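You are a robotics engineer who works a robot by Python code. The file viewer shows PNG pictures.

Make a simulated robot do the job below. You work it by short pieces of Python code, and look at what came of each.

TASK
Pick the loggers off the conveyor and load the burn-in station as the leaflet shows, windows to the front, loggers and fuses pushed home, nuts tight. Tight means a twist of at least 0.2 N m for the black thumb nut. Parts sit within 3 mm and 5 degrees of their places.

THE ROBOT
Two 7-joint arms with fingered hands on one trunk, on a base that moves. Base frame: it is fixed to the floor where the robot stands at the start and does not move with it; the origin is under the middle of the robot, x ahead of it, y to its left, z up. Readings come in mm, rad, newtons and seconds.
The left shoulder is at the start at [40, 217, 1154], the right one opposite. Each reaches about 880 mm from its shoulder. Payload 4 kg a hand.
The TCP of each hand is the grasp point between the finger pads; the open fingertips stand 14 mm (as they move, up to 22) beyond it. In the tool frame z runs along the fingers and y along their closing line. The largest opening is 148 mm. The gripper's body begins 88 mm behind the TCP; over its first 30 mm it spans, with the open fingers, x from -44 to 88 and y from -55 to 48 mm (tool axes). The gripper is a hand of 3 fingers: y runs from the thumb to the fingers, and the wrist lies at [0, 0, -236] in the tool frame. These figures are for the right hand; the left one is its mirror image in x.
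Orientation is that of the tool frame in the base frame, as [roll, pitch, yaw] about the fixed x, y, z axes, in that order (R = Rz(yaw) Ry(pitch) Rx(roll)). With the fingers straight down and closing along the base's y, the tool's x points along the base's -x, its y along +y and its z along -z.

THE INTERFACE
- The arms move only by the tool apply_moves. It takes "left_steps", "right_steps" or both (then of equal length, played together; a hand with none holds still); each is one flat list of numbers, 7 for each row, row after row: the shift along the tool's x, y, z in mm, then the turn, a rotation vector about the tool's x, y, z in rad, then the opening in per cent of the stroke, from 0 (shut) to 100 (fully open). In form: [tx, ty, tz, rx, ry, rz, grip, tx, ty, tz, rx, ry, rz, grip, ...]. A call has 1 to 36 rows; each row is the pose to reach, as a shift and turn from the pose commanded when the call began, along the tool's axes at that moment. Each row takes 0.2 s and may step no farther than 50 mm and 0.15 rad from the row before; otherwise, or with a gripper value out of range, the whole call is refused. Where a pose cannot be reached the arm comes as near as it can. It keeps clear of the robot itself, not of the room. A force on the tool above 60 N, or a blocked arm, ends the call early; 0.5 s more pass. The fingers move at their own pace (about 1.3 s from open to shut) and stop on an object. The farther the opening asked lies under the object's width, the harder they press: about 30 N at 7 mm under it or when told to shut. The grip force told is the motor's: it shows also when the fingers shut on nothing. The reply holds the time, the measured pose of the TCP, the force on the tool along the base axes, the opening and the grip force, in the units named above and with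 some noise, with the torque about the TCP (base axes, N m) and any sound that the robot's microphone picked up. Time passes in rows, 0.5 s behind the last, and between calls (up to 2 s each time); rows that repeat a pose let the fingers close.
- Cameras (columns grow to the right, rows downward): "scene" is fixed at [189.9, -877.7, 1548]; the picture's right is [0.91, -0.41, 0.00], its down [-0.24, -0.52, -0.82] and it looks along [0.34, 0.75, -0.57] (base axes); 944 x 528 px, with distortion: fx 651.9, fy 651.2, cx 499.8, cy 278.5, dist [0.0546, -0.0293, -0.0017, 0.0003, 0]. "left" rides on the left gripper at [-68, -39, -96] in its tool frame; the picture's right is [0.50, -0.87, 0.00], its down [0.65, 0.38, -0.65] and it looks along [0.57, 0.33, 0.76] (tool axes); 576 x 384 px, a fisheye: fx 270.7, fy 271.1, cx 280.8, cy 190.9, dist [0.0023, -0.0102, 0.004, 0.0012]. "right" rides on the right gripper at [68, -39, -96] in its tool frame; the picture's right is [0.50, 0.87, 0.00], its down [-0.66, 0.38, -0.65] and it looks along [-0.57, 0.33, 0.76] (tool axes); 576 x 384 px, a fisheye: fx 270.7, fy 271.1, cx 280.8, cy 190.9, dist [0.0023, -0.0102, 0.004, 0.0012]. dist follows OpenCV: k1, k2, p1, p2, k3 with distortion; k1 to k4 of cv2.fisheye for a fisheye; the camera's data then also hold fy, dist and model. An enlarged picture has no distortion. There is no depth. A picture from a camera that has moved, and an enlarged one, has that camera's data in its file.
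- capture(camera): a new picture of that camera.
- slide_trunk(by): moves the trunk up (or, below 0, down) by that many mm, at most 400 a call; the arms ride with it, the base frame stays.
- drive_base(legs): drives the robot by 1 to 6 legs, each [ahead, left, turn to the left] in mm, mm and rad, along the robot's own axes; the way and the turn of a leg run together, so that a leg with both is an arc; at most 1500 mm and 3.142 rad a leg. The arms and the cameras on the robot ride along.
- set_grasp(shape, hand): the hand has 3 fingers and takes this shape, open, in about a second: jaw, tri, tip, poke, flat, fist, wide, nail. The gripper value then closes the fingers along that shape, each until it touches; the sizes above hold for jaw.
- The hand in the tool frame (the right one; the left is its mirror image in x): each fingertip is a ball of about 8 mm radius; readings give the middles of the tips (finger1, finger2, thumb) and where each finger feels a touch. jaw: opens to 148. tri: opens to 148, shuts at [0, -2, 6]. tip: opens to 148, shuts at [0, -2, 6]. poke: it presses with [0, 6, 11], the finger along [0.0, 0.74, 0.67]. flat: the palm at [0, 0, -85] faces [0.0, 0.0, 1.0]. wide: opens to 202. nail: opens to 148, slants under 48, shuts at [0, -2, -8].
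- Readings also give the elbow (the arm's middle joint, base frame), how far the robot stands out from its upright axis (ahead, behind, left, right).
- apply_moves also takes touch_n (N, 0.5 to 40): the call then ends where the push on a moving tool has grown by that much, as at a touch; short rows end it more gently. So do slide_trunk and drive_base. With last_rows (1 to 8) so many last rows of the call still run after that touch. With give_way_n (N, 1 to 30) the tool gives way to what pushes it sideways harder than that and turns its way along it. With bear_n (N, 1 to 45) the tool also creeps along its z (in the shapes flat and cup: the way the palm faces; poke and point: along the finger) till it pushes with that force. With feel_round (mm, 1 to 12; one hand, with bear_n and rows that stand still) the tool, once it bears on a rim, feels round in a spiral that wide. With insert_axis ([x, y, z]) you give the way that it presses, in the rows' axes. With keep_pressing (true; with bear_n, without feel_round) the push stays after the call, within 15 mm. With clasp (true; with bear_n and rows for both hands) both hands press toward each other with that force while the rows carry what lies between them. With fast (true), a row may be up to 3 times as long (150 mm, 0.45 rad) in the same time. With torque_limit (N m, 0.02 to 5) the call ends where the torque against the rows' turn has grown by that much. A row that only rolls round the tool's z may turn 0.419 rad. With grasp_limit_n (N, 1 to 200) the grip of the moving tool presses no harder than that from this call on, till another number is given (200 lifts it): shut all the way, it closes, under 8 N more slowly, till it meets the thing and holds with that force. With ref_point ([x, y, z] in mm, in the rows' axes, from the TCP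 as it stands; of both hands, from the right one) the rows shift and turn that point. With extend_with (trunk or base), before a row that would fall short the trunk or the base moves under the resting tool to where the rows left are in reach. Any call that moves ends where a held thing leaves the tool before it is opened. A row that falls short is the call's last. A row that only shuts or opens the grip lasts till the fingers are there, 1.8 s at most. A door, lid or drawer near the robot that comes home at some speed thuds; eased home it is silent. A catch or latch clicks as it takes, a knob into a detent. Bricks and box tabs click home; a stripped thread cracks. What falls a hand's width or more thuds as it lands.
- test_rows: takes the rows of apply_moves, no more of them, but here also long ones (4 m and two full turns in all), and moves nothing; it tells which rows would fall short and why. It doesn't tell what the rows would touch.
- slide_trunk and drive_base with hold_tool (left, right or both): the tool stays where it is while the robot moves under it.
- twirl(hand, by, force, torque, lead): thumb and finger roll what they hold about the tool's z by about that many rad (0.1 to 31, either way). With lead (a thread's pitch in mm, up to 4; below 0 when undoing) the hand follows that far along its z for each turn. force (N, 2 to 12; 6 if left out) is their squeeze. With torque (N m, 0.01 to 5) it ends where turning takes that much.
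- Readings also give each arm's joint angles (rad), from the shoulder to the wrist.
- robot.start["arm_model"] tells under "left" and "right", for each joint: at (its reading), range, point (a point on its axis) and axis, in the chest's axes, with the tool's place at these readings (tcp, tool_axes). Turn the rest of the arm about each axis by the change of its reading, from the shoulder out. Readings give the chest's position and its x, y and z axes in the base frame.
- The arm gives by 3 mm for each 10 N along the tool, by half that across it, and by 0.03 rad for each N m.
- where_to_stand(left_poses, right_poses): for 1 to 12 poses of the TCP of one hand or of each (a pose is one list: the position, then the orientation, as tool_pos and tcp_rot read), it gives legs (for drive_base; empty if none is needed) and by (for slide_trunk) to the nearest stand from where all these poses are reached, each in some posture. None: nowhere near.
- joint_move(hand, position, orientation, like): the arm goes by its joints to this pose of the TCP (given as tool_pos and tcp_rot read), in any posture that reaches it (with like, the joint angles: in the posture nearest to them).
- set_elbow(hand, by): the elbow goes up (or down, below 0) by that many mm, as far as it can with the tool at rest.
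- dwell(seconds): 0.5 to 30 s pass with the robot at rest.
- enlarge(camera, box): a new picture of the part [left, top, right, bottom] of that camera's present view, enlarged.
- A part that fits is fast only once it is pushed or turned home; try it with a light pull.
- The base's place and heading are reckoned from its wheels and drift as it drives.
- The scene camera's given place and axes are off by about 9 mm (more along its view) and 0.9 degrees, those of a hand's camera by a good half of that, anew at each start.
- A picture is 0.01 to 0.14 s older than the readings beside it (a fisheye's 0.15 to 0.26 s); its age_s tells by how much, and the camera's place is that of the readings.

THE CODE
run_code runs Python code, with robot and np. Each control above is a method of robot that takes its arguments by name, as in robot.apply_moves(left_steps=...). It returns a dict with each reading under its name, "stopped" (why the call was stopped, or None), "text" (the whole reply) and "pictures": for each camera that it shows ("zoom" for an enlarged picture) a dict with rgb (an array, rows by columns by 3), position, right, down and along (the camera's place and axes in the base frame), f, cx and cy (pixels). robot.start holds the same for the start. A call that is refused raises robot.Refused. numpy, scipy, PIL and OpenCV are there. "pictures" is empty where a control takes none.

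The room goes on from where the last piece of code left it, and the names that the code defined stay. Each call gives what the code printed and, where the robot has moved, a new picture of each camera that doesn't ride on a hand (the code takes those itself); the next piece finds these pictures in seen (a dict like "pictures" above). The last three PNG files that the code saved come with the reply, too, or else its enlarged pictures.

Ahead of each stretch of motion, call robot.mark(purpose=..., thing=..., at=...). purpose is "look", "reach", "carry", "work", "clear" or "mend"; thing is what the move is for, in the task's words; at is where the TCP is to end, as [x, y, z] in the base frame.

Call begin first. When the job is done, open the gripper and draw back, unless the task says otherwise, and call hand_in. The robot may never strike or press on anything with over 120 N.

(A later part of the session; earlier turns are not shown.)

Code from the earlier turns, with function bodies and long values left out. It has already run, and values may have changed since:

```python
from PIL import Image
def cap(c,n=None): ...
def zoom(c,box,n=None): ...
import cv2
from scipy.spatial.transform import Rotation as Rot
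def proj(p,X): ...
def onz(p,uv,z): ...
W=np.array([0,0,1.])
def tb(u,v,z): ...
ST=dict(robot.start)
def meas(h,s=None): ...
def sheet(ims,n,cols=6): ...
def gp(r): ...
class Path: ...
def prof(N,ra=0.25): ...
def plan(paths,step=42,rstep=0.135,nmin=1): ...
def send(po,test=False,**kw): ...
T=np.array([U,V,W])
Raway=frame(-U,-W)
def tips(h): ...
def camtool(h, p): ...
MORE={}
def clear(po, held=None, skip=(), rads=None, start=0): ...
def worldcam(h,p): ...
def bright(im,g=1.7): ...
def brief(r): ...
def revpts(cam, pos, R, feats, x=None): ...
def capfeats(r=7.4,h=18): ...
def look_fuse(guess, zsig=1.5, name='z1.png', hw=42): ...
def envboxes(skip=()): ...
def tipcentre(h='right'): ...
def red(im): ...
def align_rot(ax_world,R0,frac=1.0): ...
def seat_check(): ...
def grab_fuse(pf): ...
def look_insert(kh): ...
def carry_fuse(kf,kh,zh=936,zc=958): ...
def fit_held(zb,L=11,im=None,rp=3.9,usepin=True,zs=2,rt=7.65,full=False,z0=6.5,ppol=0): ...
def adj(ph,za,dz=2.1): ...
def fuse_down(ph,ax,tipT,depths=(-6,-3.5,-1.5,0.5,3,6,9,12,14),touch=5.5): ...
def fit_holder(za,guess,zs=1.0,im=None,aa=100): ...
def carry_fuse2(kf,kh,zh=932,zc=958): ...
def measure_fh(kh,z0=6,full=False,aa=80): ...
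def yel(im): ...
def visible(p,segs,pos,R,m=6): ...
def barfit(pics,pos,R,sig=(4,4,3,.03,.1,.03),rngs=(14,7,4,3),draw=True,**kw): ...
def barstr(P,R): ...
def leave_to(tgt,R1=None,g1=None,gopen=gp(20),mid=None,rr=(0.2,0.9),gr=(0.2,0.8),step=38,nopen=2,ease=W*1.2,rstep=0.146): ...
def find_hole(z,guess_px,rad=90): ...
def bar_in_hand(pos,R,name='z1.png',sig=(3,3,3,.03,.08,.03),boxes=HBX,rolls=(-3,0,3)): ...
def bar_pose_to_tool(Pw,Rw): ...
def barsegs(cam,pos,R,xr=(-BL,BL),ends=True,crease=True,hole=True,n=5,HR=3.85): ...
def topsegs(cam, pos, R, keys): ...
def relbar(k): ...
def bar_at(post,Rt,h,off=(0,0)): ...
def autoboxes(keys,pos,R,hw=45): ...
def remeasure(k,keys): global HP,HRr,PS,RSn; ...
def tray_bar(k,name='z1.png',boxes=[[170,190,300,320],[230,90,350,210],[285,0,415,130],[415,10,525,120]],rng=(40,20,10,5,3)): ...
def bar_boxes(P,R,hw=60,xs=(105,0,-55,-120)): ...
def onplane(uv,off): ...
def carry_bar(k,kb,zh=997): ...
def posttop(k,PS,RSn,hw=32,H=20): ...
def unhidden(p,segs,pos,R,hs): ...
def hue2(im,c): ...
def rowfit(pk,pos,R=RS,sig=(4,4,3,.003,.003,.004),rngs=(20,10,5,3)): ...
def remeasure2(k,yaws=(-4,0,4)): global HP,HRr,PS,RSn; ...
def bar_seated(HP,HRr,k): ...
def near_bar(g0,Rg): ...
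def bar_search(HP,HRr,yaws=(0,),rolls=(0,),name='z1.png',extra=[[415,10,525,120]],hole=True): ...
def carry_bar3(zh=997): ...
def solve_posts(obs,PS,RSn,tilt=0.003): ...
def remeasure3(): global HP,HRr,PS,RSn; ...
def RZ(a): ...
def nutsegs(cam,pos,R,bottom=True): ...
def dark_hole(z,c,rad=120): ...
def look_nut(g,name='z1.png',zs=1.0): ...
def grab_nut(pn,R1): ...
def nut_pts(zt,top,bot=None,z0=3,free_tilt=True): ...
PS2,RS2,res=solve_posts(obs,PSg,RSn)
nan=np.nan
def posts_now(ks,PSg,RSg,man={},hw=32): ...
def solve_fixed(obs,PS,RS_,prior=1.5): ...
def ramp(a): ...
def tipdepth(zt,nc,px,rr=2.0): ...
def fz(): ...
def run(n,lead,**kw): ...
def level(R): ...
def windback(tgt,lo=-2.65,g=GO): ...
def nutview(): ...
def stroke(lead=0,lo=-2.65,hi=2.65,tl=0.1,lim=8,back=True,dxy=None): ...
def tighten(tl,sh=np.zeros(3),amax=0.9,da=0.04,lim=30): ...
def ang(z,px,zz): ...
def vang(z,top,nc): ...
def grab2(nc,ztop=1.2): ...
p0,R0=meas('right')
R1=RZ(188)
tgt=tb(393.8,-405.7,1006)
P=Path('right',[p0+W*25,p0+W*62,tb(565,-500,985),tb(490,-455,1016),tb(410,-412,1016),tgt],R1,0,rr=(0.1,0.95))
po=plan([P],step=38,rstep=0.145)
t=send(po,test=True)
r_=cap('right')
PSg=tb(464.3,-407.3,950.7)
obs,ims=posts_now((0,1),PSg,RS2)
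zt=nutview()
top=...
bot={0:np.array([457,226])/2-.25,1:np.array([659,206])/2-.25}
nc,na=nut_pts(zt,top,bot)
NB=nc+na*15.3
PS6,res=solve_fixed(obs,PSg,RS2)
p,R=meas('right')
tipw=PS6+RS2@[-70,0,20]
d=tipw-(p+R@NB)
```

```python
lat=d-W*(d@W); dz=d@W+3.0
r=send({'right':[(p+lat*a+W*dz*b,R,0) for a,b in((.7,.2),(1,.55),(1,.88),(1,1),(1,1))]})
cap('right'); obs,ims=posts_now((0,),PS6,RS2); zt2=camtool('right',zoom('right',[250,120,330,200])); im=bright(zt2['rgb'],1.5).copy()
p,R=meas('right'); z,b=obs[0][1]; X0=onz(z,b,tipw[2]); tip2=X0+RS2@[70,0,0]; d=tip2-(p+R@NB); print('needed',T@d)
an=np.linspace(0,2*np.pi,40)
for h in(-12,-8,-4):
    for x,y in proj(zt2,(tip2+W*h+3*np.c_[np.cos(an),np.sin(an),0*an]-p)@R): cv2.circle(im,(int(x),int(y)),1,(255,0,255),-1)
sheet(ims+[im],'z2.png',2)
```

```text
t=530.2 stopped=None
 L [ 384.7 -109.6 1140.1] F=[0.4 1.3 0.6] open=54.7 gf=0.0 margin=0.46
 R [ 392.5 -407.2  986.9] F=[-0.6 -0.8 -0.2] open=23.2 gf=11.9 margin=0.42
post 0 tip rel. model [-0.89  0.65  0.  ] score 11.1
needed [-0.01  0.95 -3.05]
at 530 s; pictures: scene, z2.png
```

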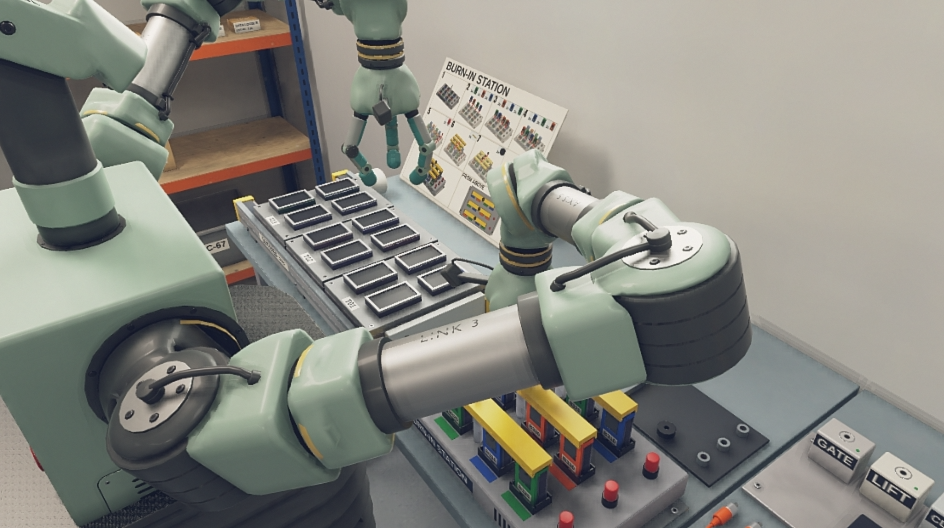

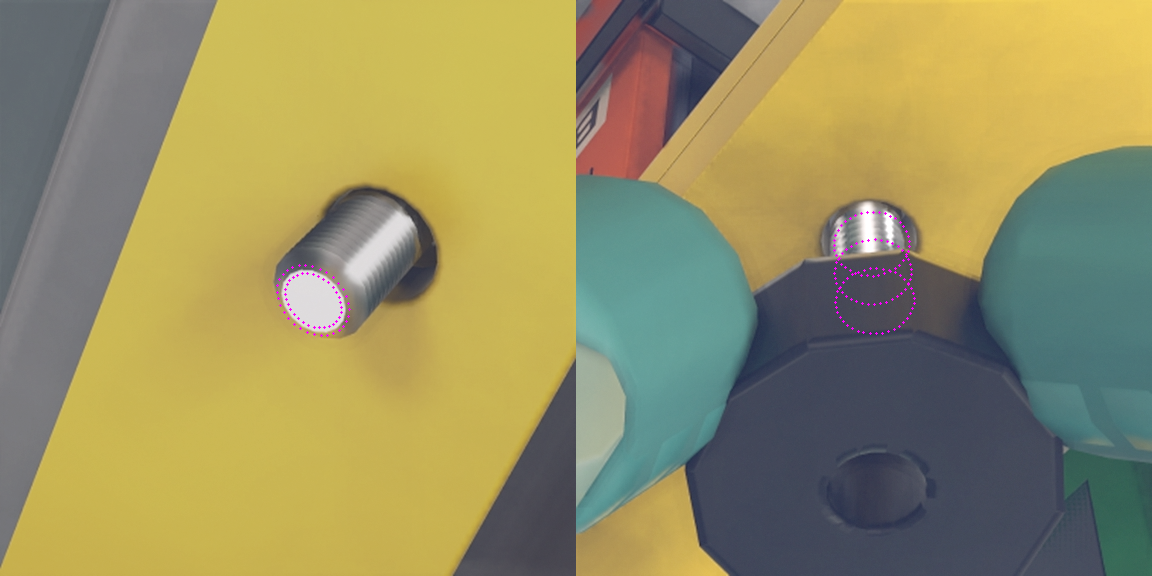

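```python
lat=d-W*(d@W); zt0=p[2]+d@W
r=send({'right':[(p+lat+W*dz,R,0) for dz in(-1.5,-3.5,-6,-8.5,-10.5,-12,-13.4,-14.8)]},touch_n=3)
p1,R1_=meas('right'); print('sunk below tip level',zt0-p1[2]); tips('right'); zt2=nutview()
```

```text
t=531.6 stopped=stopped in row 5 (right hand): the force on the tool changed by as much as was asked; the commanded pose now lies on the row's line, as far along as the tool got
 L [ 384.9 -109.6 1139.9] F=[-0.2 -0.9  0.4] open=54.7 gf=0.0 margin=0.45
 R [ 391.1 -404.8  982.4] F=[0.6 0.2 1.6] open=23.6 gf=12.1 margin=0.41
sunk below tip level 1.4505465508442512
right tips [[16.1, 9.2, 4.5], [-15.0, 7.8, 4.8], [0.1, -17.7, 4.5]] {'right_touch': [[12.2, 5.9, 5.2], [-9.9, 6.8, 4.6], [0.7, -12.2, 4.8]]}
at 532 s; pictures: scene, z1.png
```

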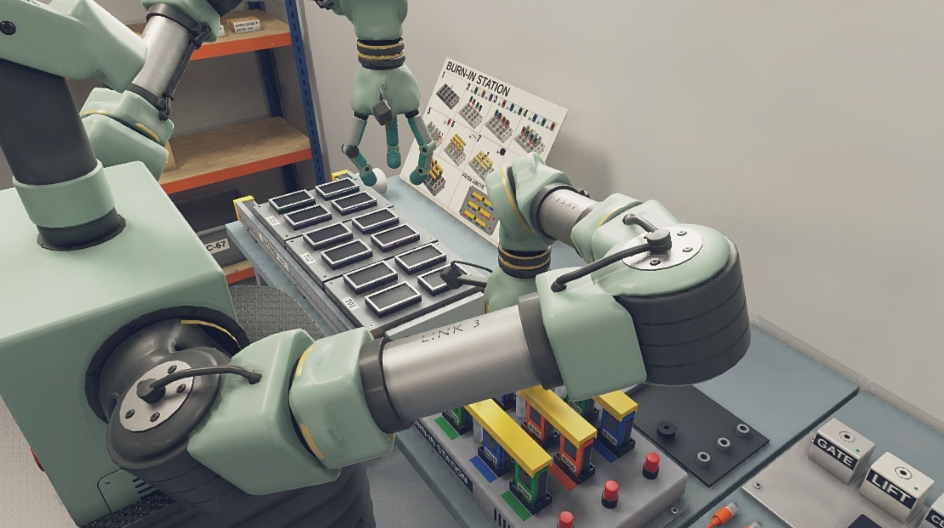

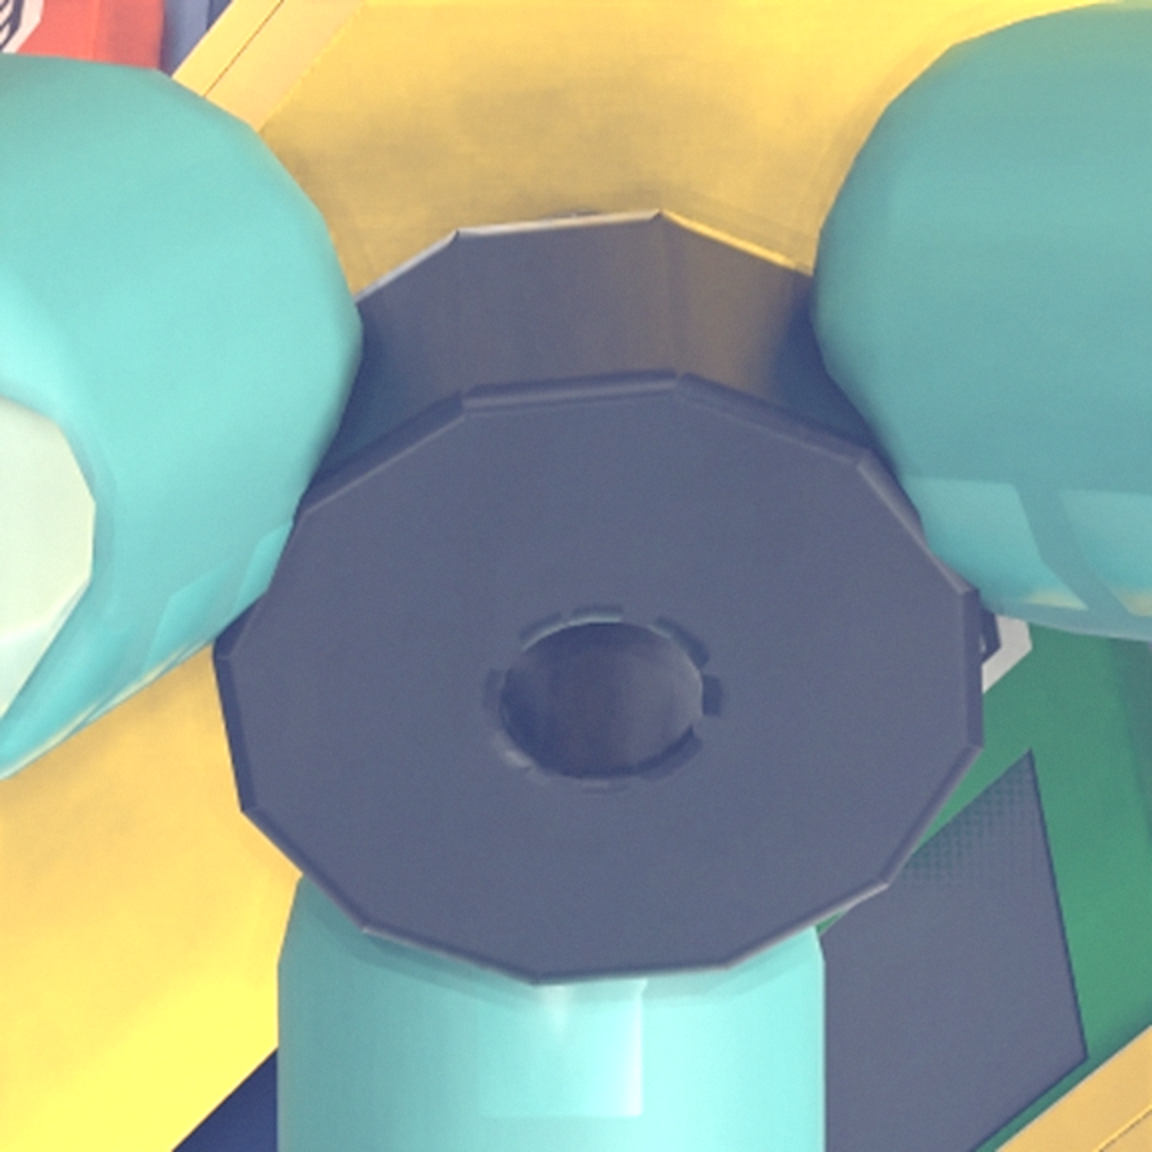

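```python
obs,ims=posts_now((0,),PS6,RS2); p,R=meas('right'); z,b=obs[0][1]; X0=onz(z,b,tipw[2]); tip2=X0+RS2@[70,0,0]
top=np.array([(462,401),(678,381),(867,454),(978,592),(983,747),(887,886),(728,967),(537,984),(362,928),(241,811),(215,655),(nan,nan)])/2-.25
bot={0:np.array([456,231])/2-.25,1:np.array([660,210])/2-.25}
nc,na=nut_pts(zt2,top,bot); NB=nc+na*15.3; d=tip2-(p+R@NB); print('needed',T@d)
r_=cap('right'); Image.fromarray(bright(r_['rgb'],1.6)).resize((1152,768)).save('r.png')
zb_=worldcam('right',zoom('right',[345,190,415,260])); ims.append(bright(zb_['rgb'],2.0)); sheet(ims,'z2.png',2)
```

```text
post 0 tip rel. model [-1.74  1.16  0.  ] score 10.9
nut top in tool [-0.58  1.15 -1.93] axis [-0.77  0.59] rms 0.8
needed [ 0.63 -0.83  1.14]
at 532 s; pictures: r.png, z2.png
```

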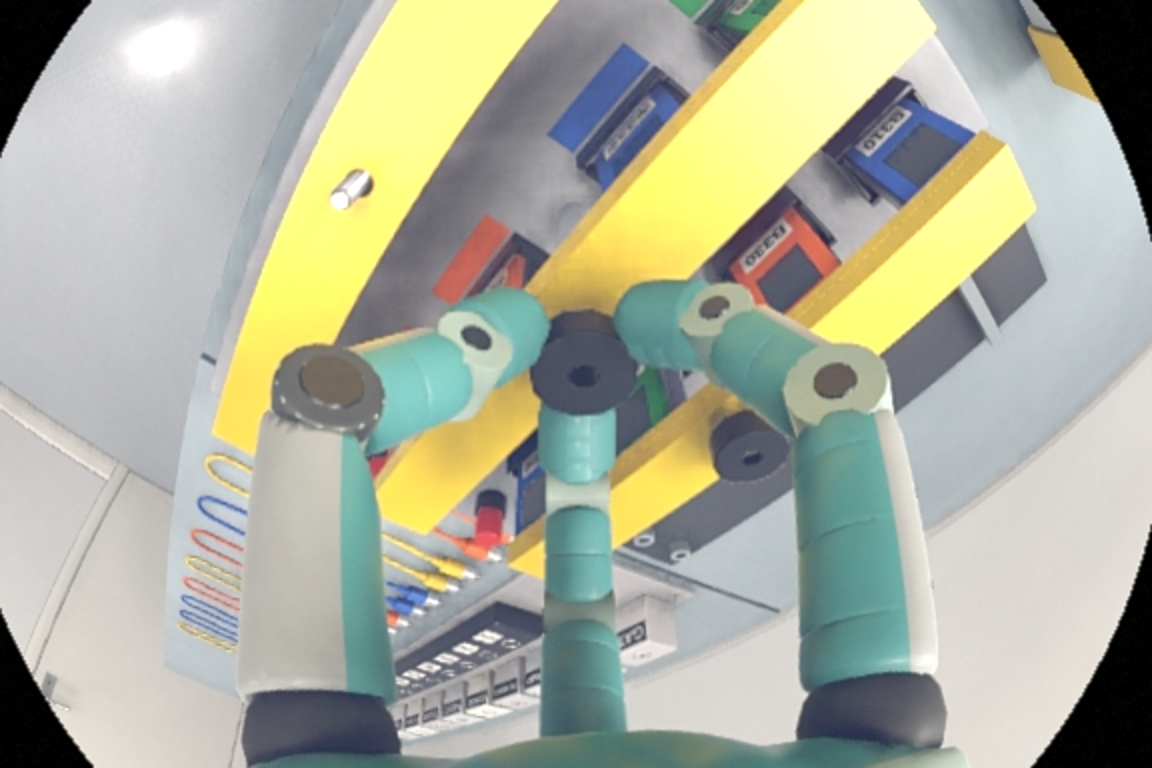

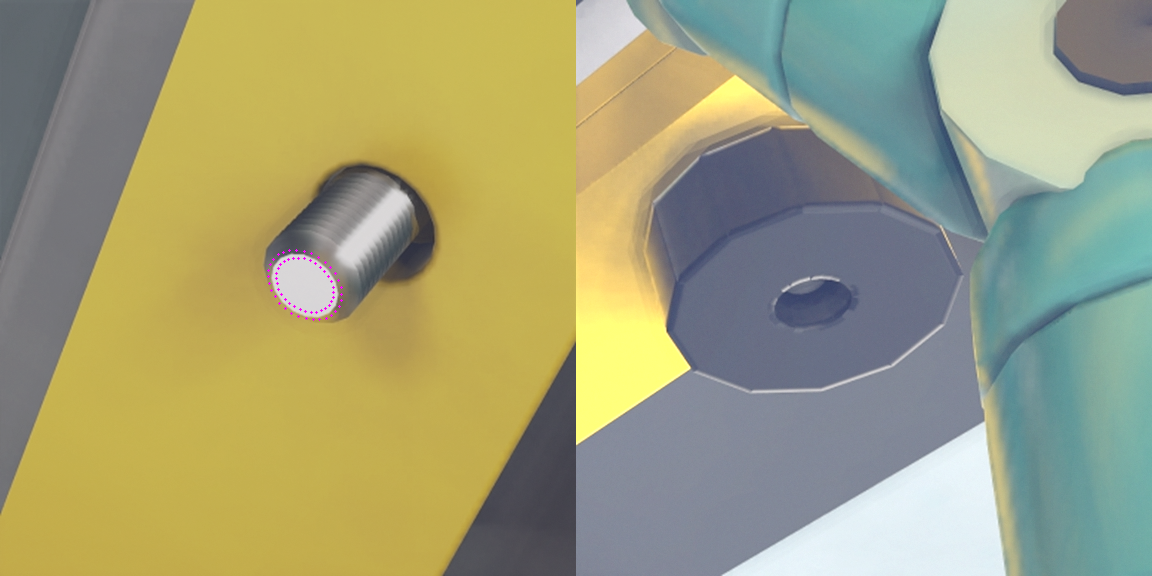

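```python
lat=d-W*(d@W); zt0=tip2[2]-(R@NB)[2]
r=send({'right':[(p+lat*a+W*dz,R,0) for a,dz in((1,0.5),(1,0),(1,-1.5),(1,-3.5),(1,-5.5),(1,-7.2),(1,-8.6),(1,-10))]},touch_n=3.5)
p1,R1_=meas('right'); print('sunk below tip level',zt0-p1[2]); tips('right'); zt2=nutview()
```

```text
t=534.1 stopped=stopped in row 8 (right hand): the force on the tool changed by as much as was asked; the commanded pose now lies on the row's line, as far along as the tool got
 L [ 384.7 -109.9 1140. ] F=[-0.  -0.2  0.6] open=54.7 gf=0.0 margin=0.45
 R [ 393.4 -406.5  975.4] F=[ 0.3 -2.2  1.4] open=23.8 gf=11.3 margin=0.41
sunk below tip level 8.143293588038318
right tips [[15.8, 8.8, 5.2], [-15.6, 8.0, 5.1], [0.1, -17.7, 4.5]] {'right_touch': [[10.6, 6.1, 5.4], [-9.5, 6.7, 4.8], [0.3, -11.6, 5.2]]}
at 534 s; pictures: scene, z1.png
```

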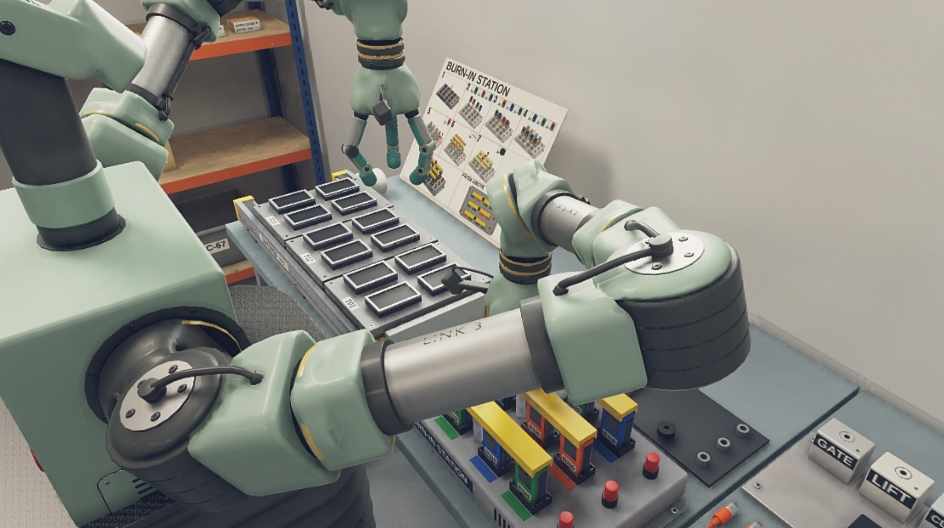

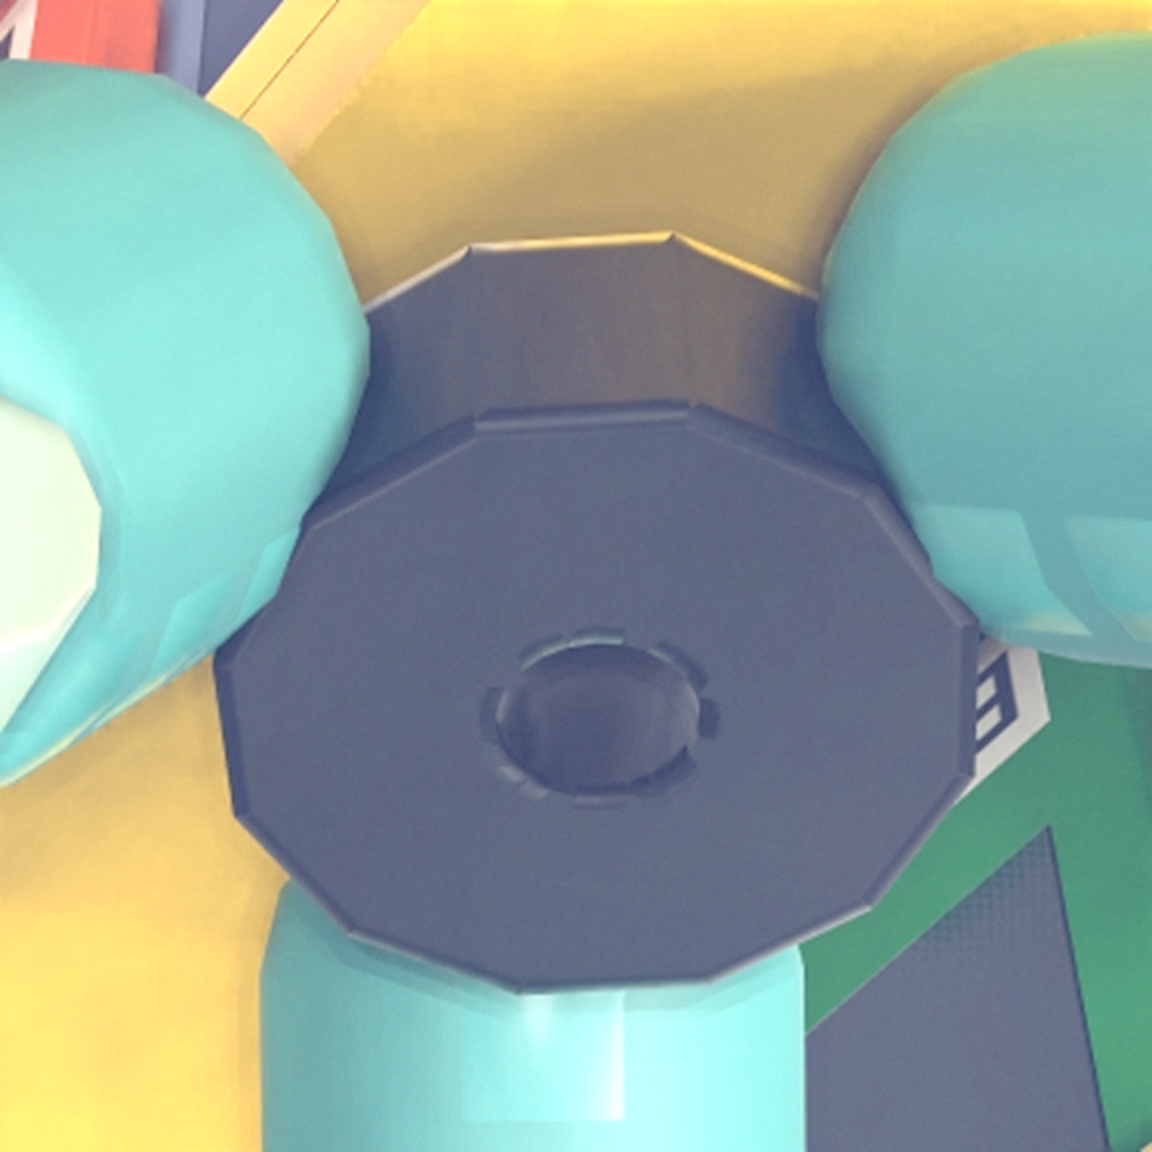

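```python
robot.mark(purpose='work',thing='black thumb nut',at=[float(x) for x in p1-W*1])
r=stroke(1.0,back=False,hi=2.8,lim=10)
if not r['stopped'] and np.linalg.norm(fz())<6: r=stroke(0,lo=-2.8,hi=2.8,lim=10)
zt2=nutview()
```

```text
rows 14 dt 3.4 q [1.513, 0.663, -1.306, 2.112, -2.309, 2.25, 2.545] torque [-0.02, -0.04, 0.02]
t=537.5 stopped=None
 L [ 385.  -109.5 1140. ] F=[ 0.3  0.  -0.3] open=54.7 gf=0.1 margin=0.46
 R [ 393.  -407.3  973.2] F=[3.7 0.5 0.9] open=23.8 gf=9.6 margin=0.40
right tips [[15.8, 8.8, 5.2], [-15.7, 9.3, 4.7], [0.1, -17.7, 4.5]] {'right_touch': [[11.0, 6.1, 5.9], [-11.4, 7.9, 5.3], [1.4, -12.0, 5.3]]}
rows 31 dt 7.8 q [1.48, 0.658, -1.264, 2.108, -2.351, 2.302, 2.759] torque [0.01, -0.02, 0.03]
t=545.3 stopped=None
 L [ 384.8 -109.6 1140. ] F=[-0.4 -0.2 -0.1] open=54.7 gf=0.1 margin=0.46
 R [ 393.  -407.5  973.8] F=[0.5 0.9 0.1] open=18.3 gf=6.7 margin=0.24
right tips [[16.2, 9.2, 6.4], [-16.2, 10.0, 6.3], [0.4, -16.6, 6.1]] {'right_touch': [[10.7, 6.6, 5.5], [-11.4, 6.6, 6.3], [0.0, -11.0, 5.6]]}
at 545 s; pictures: scene, z1.png
```

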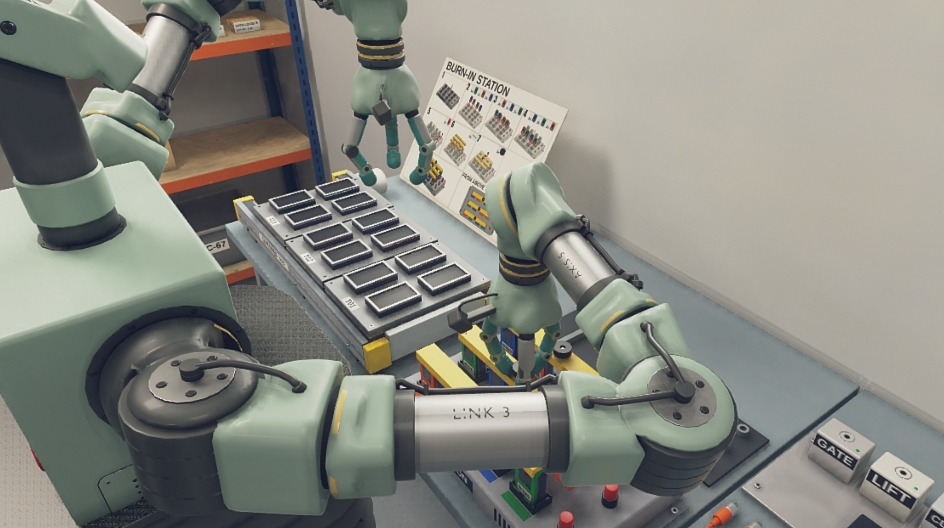

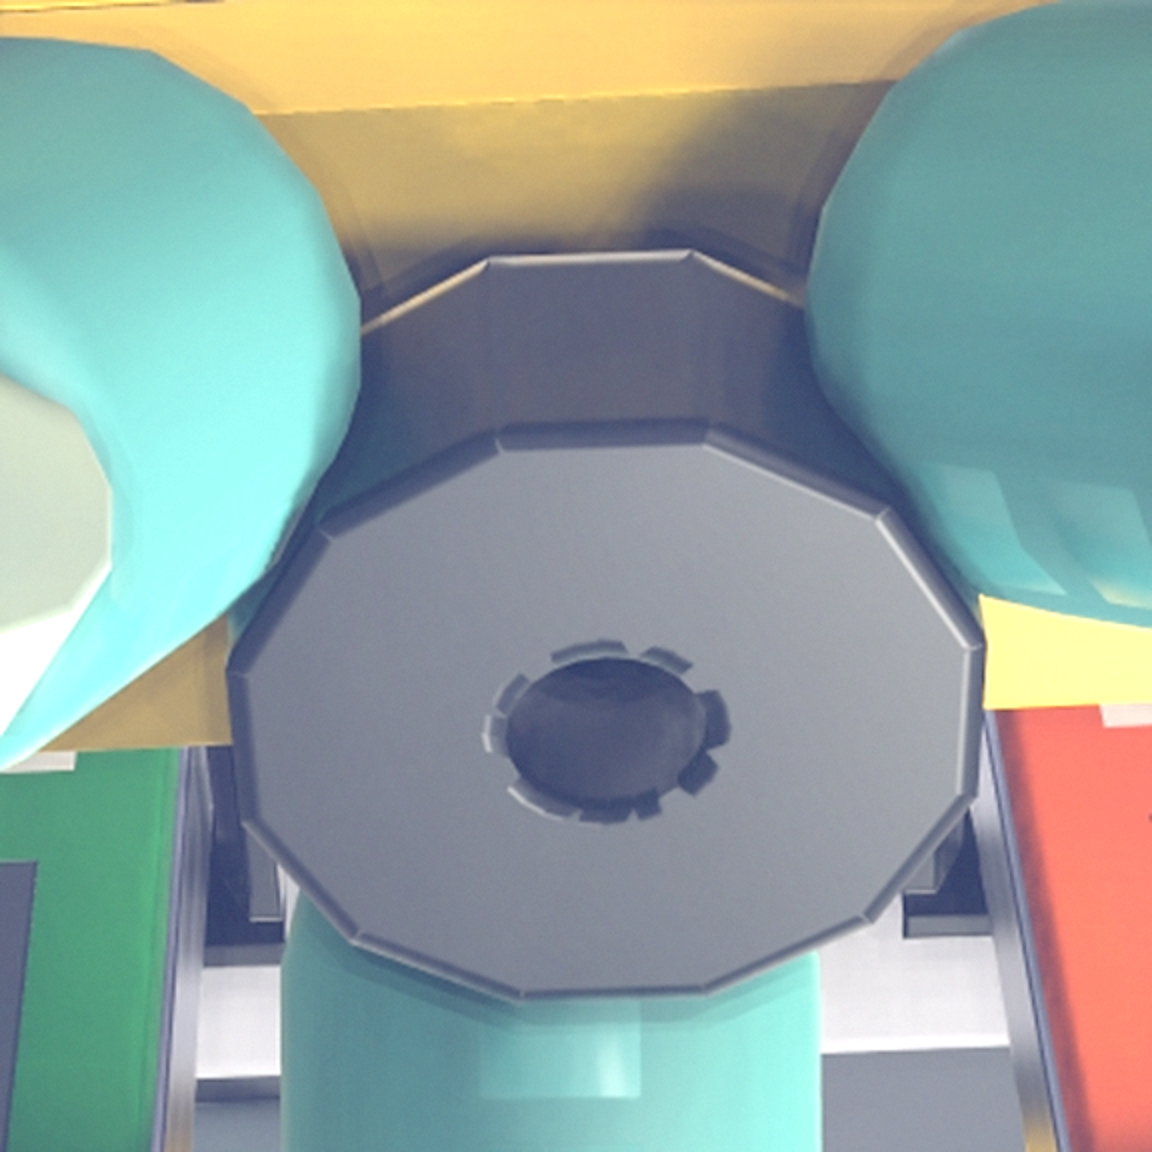

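```python
top=np.array([(498,436),(710,430),(888,510),(984,647),(978,798),(871,925),(710,997),(520,1002),(353,942),(243,825),(227,673),(322,528)])/2-.25
bot={0:np.array([488,257])/2-.25,1:np.array([693,250])/2-.25}
nc,na=nut_pts(zt2,top,bot); p,R=meas('right'); print(T@(p+R@nc))
def barz(z,A,B):
    for zz_ in (14,16,18):
        a=np.array([onz(z,x,zz_) for x in np.array(A)/2-.25]); b=np.array([onz(z,x,zz_) for x in np.array(B)/2-.25]); e=b[-1]-b[0]; e/=np.linalg.norm(e); n=np.array([-e[1],e[0],0]); print(zz_,np.round((a-b[0])@n,2),'nut at',np.round((nc-b[0])@n,2))
barz(zt2,[(262,115),(890,82)],[(60,751),(1150,703)]); print(ST['right_elbow'])
```

```text
nut top in tool [-2.01  2.29 -1.52] axis [ 0.19 -0.1 ] rms 1.2
[ 395.89 -406.62  975.33]
14 [-28.31 -28.39] nut at -12.65
16 [-28.81 -28.89] nut at -14.37
18 [-29.31 -29.4 ] nut at -16.09
[457.2, -586.4, 1141.8]
at 545 s; pictures: none, as the robot has not moved
```

```python
r=stroke(0,lo=-2.8,hi=2.75,lim=10,dxy=tb(0,0,0.6))
for i in range(2):
    if not r['stopped'] and np.linalg.norm(fz())<6: r=stroke(0,lo=-2.8,hi=2.75,lim=10)
zt2=nutview()
```

```text
rows 33 dt 9.0 q [1.508, 0.658, -1.3, 2.103, -2.314, 2.265, 2.772] torque [0.0, -0.02, -0.02]
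t=554.3 stopped=None
 L [ 384.7 -110.  1140.1] F=[-0.2  0.2  0.7] open=54.7 gf=0.0 margin=0.45
 R [ 393.  -407.1  973.5] F=[-0.8 -1.3 -0.9] open=20.8 gf=10.0 margin=0.23
right tips [[14.6, 8.2, 6.6], [-16.2, 10.0, 6.3], [0.4, -16.6, 6.1]] {'right_touch': [[10.3, 7.6, 5.7], [-11.1, 6.8, 7.3], [-1.0, -12.5, 5.0]]}
rows 32 dt 8.6 q [1.501, 0.656, -1.288, 2.105, -2.323, 2.276, 2.752] torque [0.02, -0.01, 0.04]
t=562.9 stopped=None
 L [ 384.5 -109.7 1140.1] F=[1.2 0.7 0.4] open=54.7 gf=0.1 margin=0.45
 R [ 392.7 -405.9  974.1] F=[-1.   0.   0.1] open=19.9 gf=10.1 margin=0.25
right tips [[14.6, 8.2, 6.6], [-16.2, 10.0, 6.3], [0.4, -16.6, 6.1]] {'right_touch': [[10.9, 7.1, 6.1], [-11.8, 6.9, 5.7], [-1.3, -12.0, 6.9]]}
rows 32 dt 8.5 q [1.58, 0.67, -1.389, 2.107, -2.22, 2.154, 2.29] torque [0.02, -0.01, 0.14]
t=571.4 stopped=stopped in row 32 (right hand): the torque grew by the amount asked; the commanded pose is now the measured one
 L [ 384.8 -109.1 1140.6] F=[0.2 0.8 0.2] open=54.7 gf=0.1 margin=0.45
 R [ 390.8 -406.7  975.4] F=[-3.2 -1.1  0.5] open=21.0 gf=9.6 margin=0.41
right tips [[14.0, 7.5, 5.2], [-16.4, 11.4, 4.5], [0.1, -15.8, 4.6]] {'right_touch': [[8.9, 7.0, 4.9], [-12.0, 7.5, 5.4], [-0.1, -10.4, 4.8]]}
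at 571 s; pictures: scene, z1.png
```

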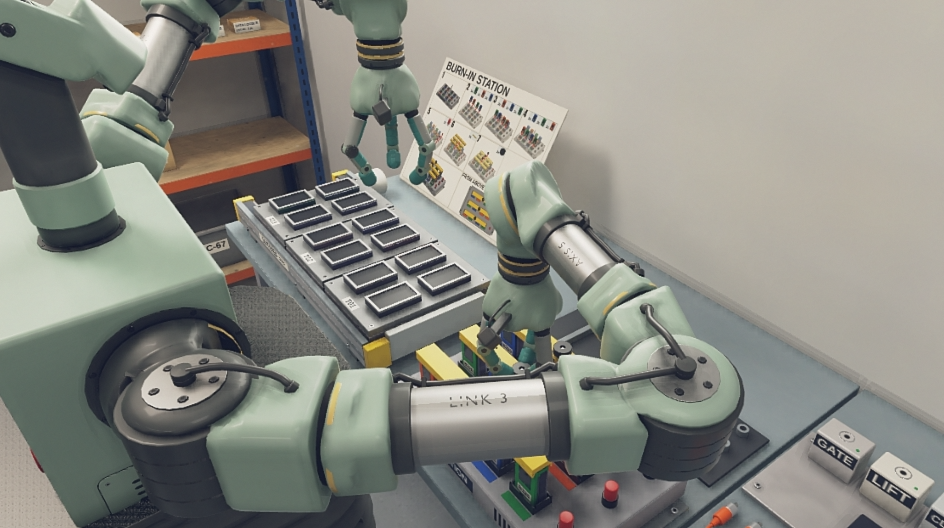

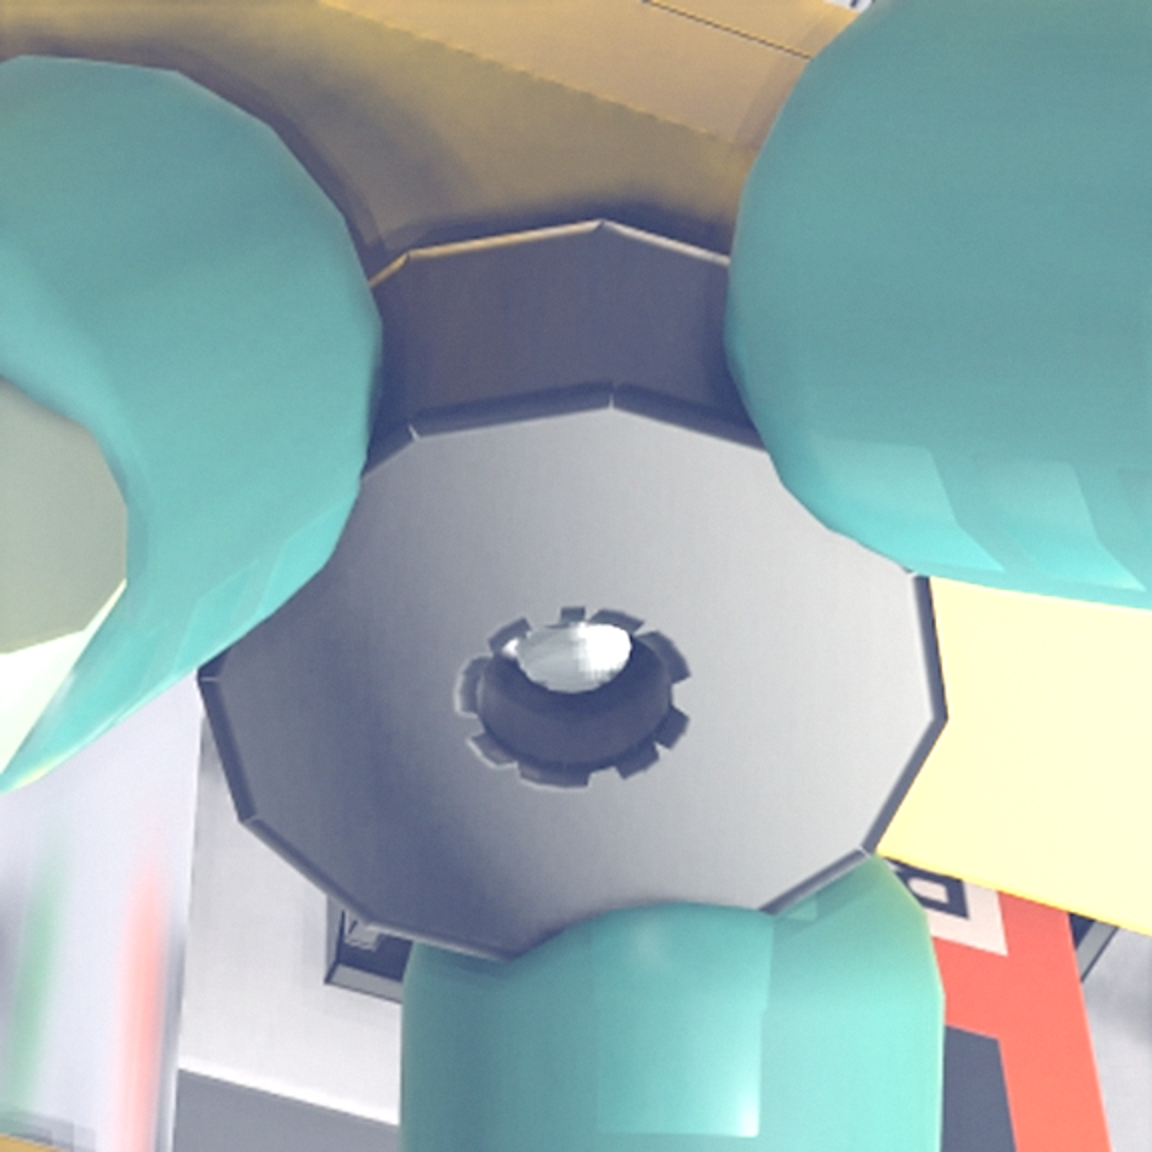

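```python
r=tighten(0.17,tb(1.2,0.3,-0.5),amax=0.56); zt3=nutview()
r_=cap('right'); Image.fromarray(bright(r_['rgb'],1.4)).resize((1152,768)).save('r.png')
```

```text
t=573.5 stopped=stopped in row 7 (right hand): the torque grew by the amount asked; the commanded pose is now the measured one
 L [ 386.  -109.6 1139.9] F=[0.9 0.4 0.1] open=54.7 gf=0.0 margin=0.45
 R [ 390.6 -408.3  973.6] F=[-2.4 -1.7  0.1] open=21.7 gf=30.4 margin=0.41
right tips [[14.0, 6.5, 4.0], [-14.8, 11.4, 5.1], [-0.7, -15.7, 3.5]] {'right_touch': [[8.4, 6.5, 3.5], [-12.0, 8.2, 5.6], [-0.6, -10.5, 4.8]]}
turned 0.09699999999999998 q7 2.377 torque [0.02, -0.05, 0.3] force [-2.0, -2.2, 0.1]
at 573 s; pictures: scene, z1.png, r.png
```

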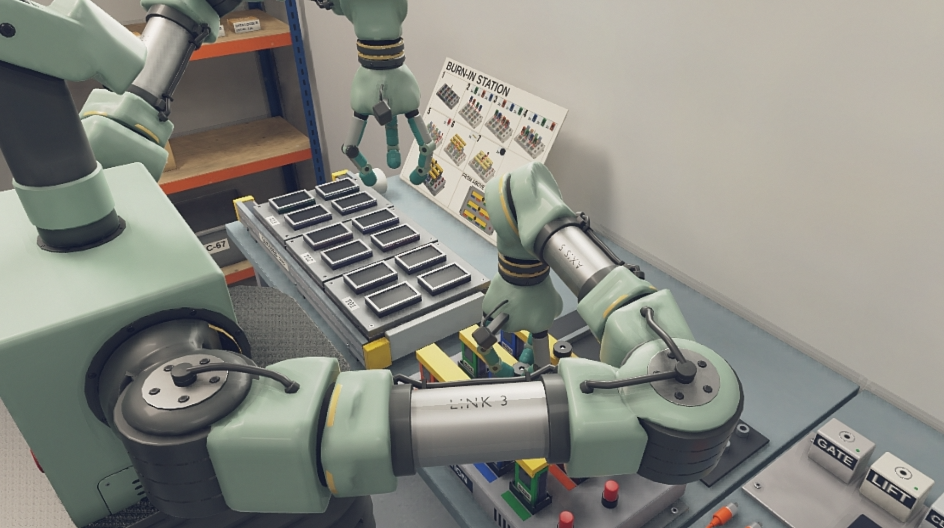

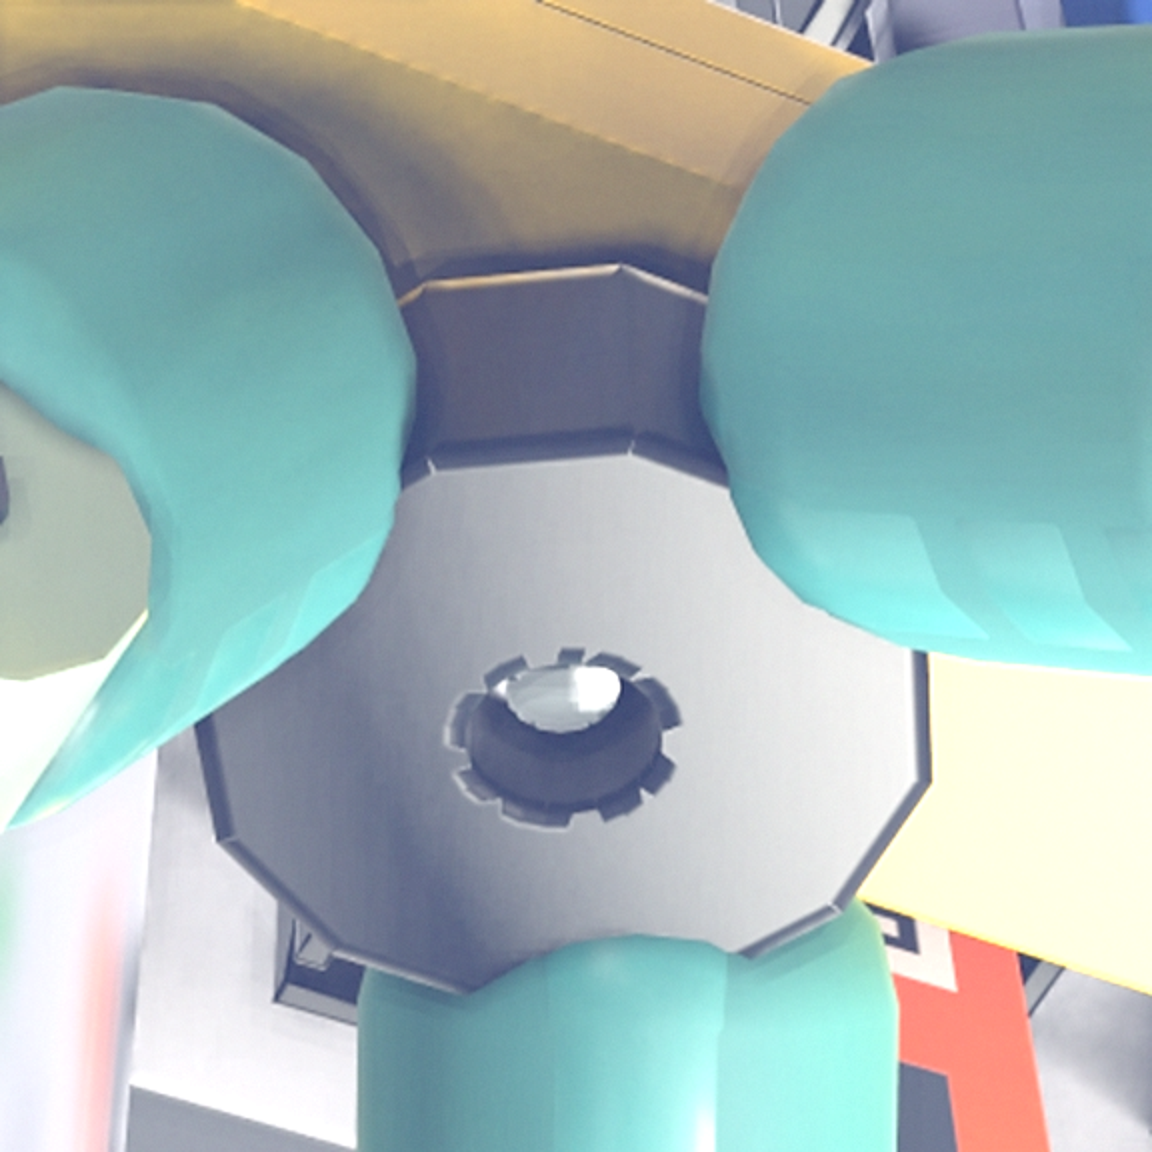

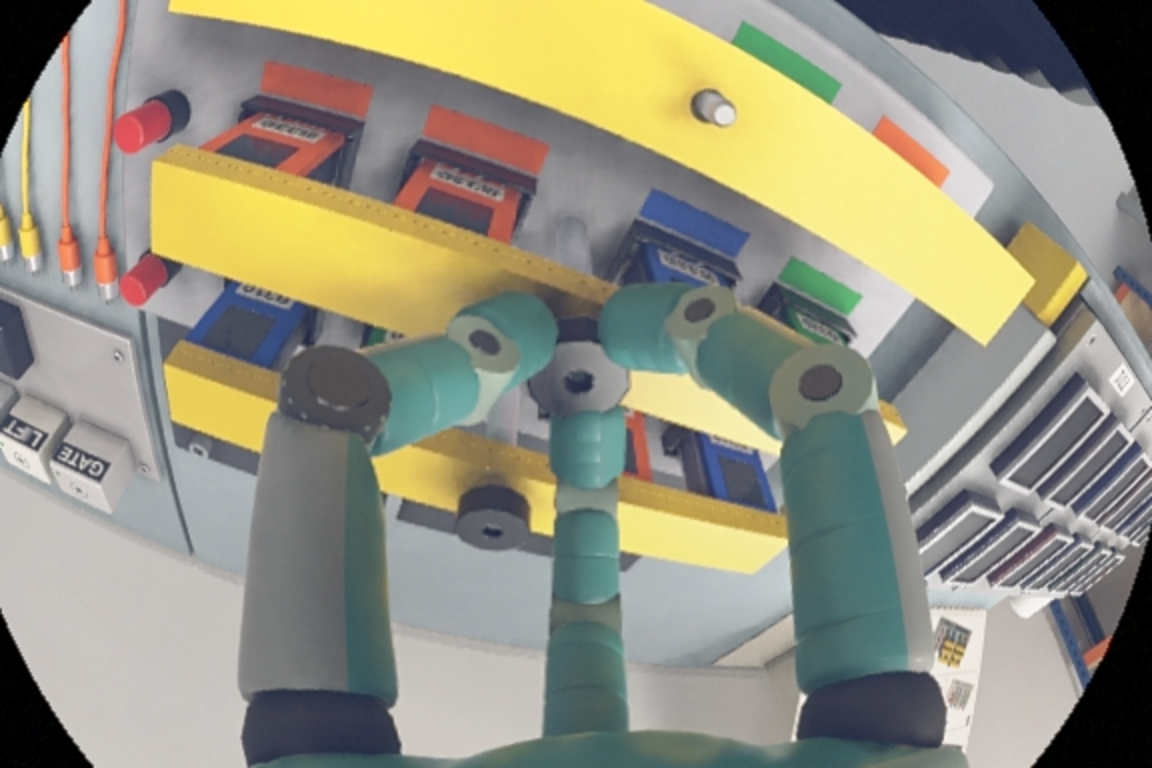

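```python
MORE['pn1']=(tb(393.3,-406,966),(13,13,8.5))
n0=tb(556.8,-522.6,861.8); p0,R0=meas('right'); print(np.degrees(Rot.from_matrix(R0@Raway.T).as_rotvec()))
R1=RZ(55); tgt=n0+W*30
po=leave_to(tgt,R1,gp(24),gp(23),mid=[p0+W*20,p0+W*40+tb(8,-6,0),tb(480,-465,1018),tb(550,-517,975),tgt+W*30,tgt],rr=(0.02,0.95),nopen=1,ease=W*1.2+tb(1.2,1.2,0))
po['right'].append(po['right'][-1])
sv=MORE.pop('nut0'); clear(po,start=4); clear({'right':[(tgt,R1,gp(24)),(n0,R1,gp(24))]},start=1); MORE['nut0']=sv; t=send(po,test=True); print(t)
```

```text
[ -0.45   0.04 -96.09]
[(392, -407, 975), (392, -407, 977), (392, -408, 981), (392, -408, 987), (392, -409, 994), (394, -411, 1002), (400, -415, 1009), (410, -421, 1012), (421, -428, 1014), (431, -435, 1015), (442, -441, 1016), (452, -448, 1016), (463, -455, 1015), (473, -462, 1013), (484, -469, 1011), (493, -475, 1007), (503, -482, 1003), (512, -489, 998), (521, -496, 992), (530, -502, 986), (538, -508, 978), (545, -514, 969), (551, -518, 959), (554, -520, 947), (555, -521, 935), (556, -522, 925), (556, -522, 916), (557, -522, 909), (557, -523, 902), (557, -523, 898), (557, -523, 894), (557, -523, 892)]
clearance [(3.3, 'r:pn1', 4), (6.3, 'r:station', 32), (8.1, 'r:post1', 4), (16.2, 'r:sb1', 4), (16.7, 'r:sb2', 26)] rows 33
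clearance [(-7.1, 'r:station', 1), (-0.3, 'r:table', 1), (14.3, 'r:sock23', 1), (18.5, 'r:L23', 1), (24.9, 'r:sb2', 1)] rows 2
every row is in reach
at 573 s; pictures: scene
```

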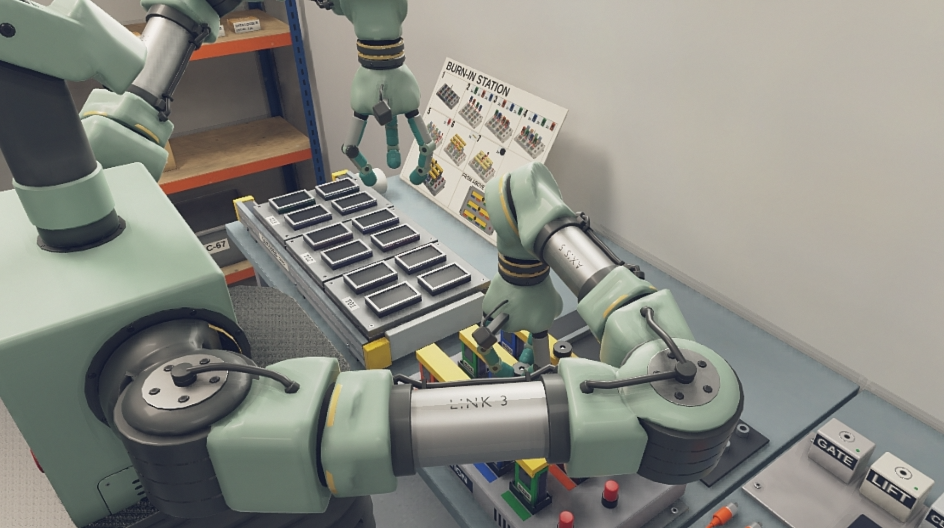

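```python
sv=MORE.pop('nut0')
for a in (0,15,90,100,110,120):
    R1=RZ(a); print(a,end=' '); clear({'right':[(tgt,R1,gp(24)),(n0,R1,gp(24))]},start=1,skip=('table',))
MORE['nut0']=sv; print(envboxes()['station'][1],T@envboxes()['station'][0])
def yawpath(pts,a0,a1,g0,g1,n,start,Rs=None,r0=0.03,r1=0.97):
    # positions along the spline with the usual speed profile; yaw at a nearly even rate
    P=Path('right',pts,RZ(a1),g1,start=(start,RZ(a1))); xs=np.minimum(prof(n),1.0); out=[]
    w=np.minimum(1,np.minimum(np.arange(1,n+1),np.arange(n,0,-1))/3.0); w[:2]*=0.3; fr=np.cumsum(w)/w.sum()
    for i,(x,f) in enumerate(zip(xs,fr)):
        R=RZ(a0+(a1-a0)*f)
        if Rs is not None and i<3: R=R@Rot.from_rotvec(Rot.from_matrix(RZ(a0).T@Rs).as_rotvec()*(2-i)/3).as_matrix()
        out.append((P(x)[0],R,g0+(g1-g0)*f))
    print('max step',max(np.linalg.norm(a[0]-b[0]) for a,b in zip(out,out[1:])),max(Rot.from_matrix(a[1].T@b[1]).magnitude() for a,b in zip(out,out[1:])))
    return out
s=p0+W*1.2+tb(1.2,1.2,0)
o=yawpath([p0+W*20,p0+W*40+tb(8,-6,0),tb(480,-465,1018),tb(552,-518,980),tgt+W*30,tgt],-96.09,105,gp(23),gp(24),28,s,R0)
po={'right':[(s,R0,gp(23))]+o+[o[-1]]}; print([tuple(int(round(y)) for y in T@x[0]) for x in po['right']])
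sv=MORE.pop('nut0'); clear(po,start=4); MORE['nut0']=sv; t=send(po,test=True); print(t)
```

```text
0 clearance [(11.8, 'r:station', 1), (39.8, 'r:sb2', 1), (41.0, 'r:sock22', 1), (41.9, 'r:sock23', 1), (44.2, 'r:L23', 1)] rows 2
15 clearance [(2.9, 'r:station', 1), (29.7, 'r:sock23', 1), (32.6, 'r:sock22', 1), (34.7, 'r:L23', 1), (37.8, 'r:sb2', 1)] rows 2
90 clearance [(-3.6, 'r:station', 1), (23.7, 'r:sock23', 1), (29.4, 'r:L23', 1), (32.4, 'r:hf0', 1), (34.4, 'r:sb2', 1)] rows 2
100 clearance [(0.4, 'r:station', 1), (31.7, 'r:sock23', 1), (35.0, 'r:hf0', 1), (37.6, 'r:L23', 1), (38.8, 'r:sb2', 1)] rows 2
110 clearance [(5.6, 'r:station', 1), (39.8, 'r:sb2', 1), (40.5, 'r:hf0', 1), (40.5, 'r:sock23', 1), (44.2, 'r:L23', 1)] rows 2
120 clearance [(11.8, 'r:station', 1), (39.8, 'r:sb2', 1), (41.0, 'r:sock22', 1), (41.9, 'r:sock23', 1), (44.2, 'r:L23', 1)] rows 2
(121, 185, 21.4) [ 391.94 -428.9   866.06]
max step 14.080934466005887 0.13873376375632168
[(392, -407, 975), (392, -407, 977), (392, -408, 982), (392, -408, 989), (393, -410, 997), (397, -413, 1007), (407, -419, 1011), (418, -427, 1014), (430, -434, 1015), (442, -442, 1016), (454, -449, 1016), (466, -457, 1015), (478, -464, 1013), (489, -472, 1010), (500, -480, 1006), (511, -488, 1002), (521, -495, 996), (531, -503, 989), (540, -510, 981), (548, -515, 971), (553, -519, 958), (555, -521, 945), (556, -522, 932), (556, -522, 921), (557, -522, 912), (557, -522, 904), (557, -523, 899), (557, -523, 894), (557, -523, 892), (557, -523, 892)]
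clearance [(5.3, 'r:pn1', 4), (9.5, 'r:post1', 4), (13.8, 'r:station', 28), (18.9, 'r:sb2', 23), (19.1, 'r:sb1', 4)] rows 30
right hand would fall short: row 26, 27, 28, 29, 30 (row 26: joint 5, 7 at its end (1 is at the shoulder); short by 2.0 mm and 1.431 rad; another posture of the arm reaches the last pose; with extend_with the robot looks for a place from which the rows are in reach)
right fingertips at the last pose, as now bent (base frame): [[668.0, -395.0, 888.0], [645.0, -414.0, 887.0], [646.0, -383.0, 888.0]]
at 573 s; pictures: scene
```

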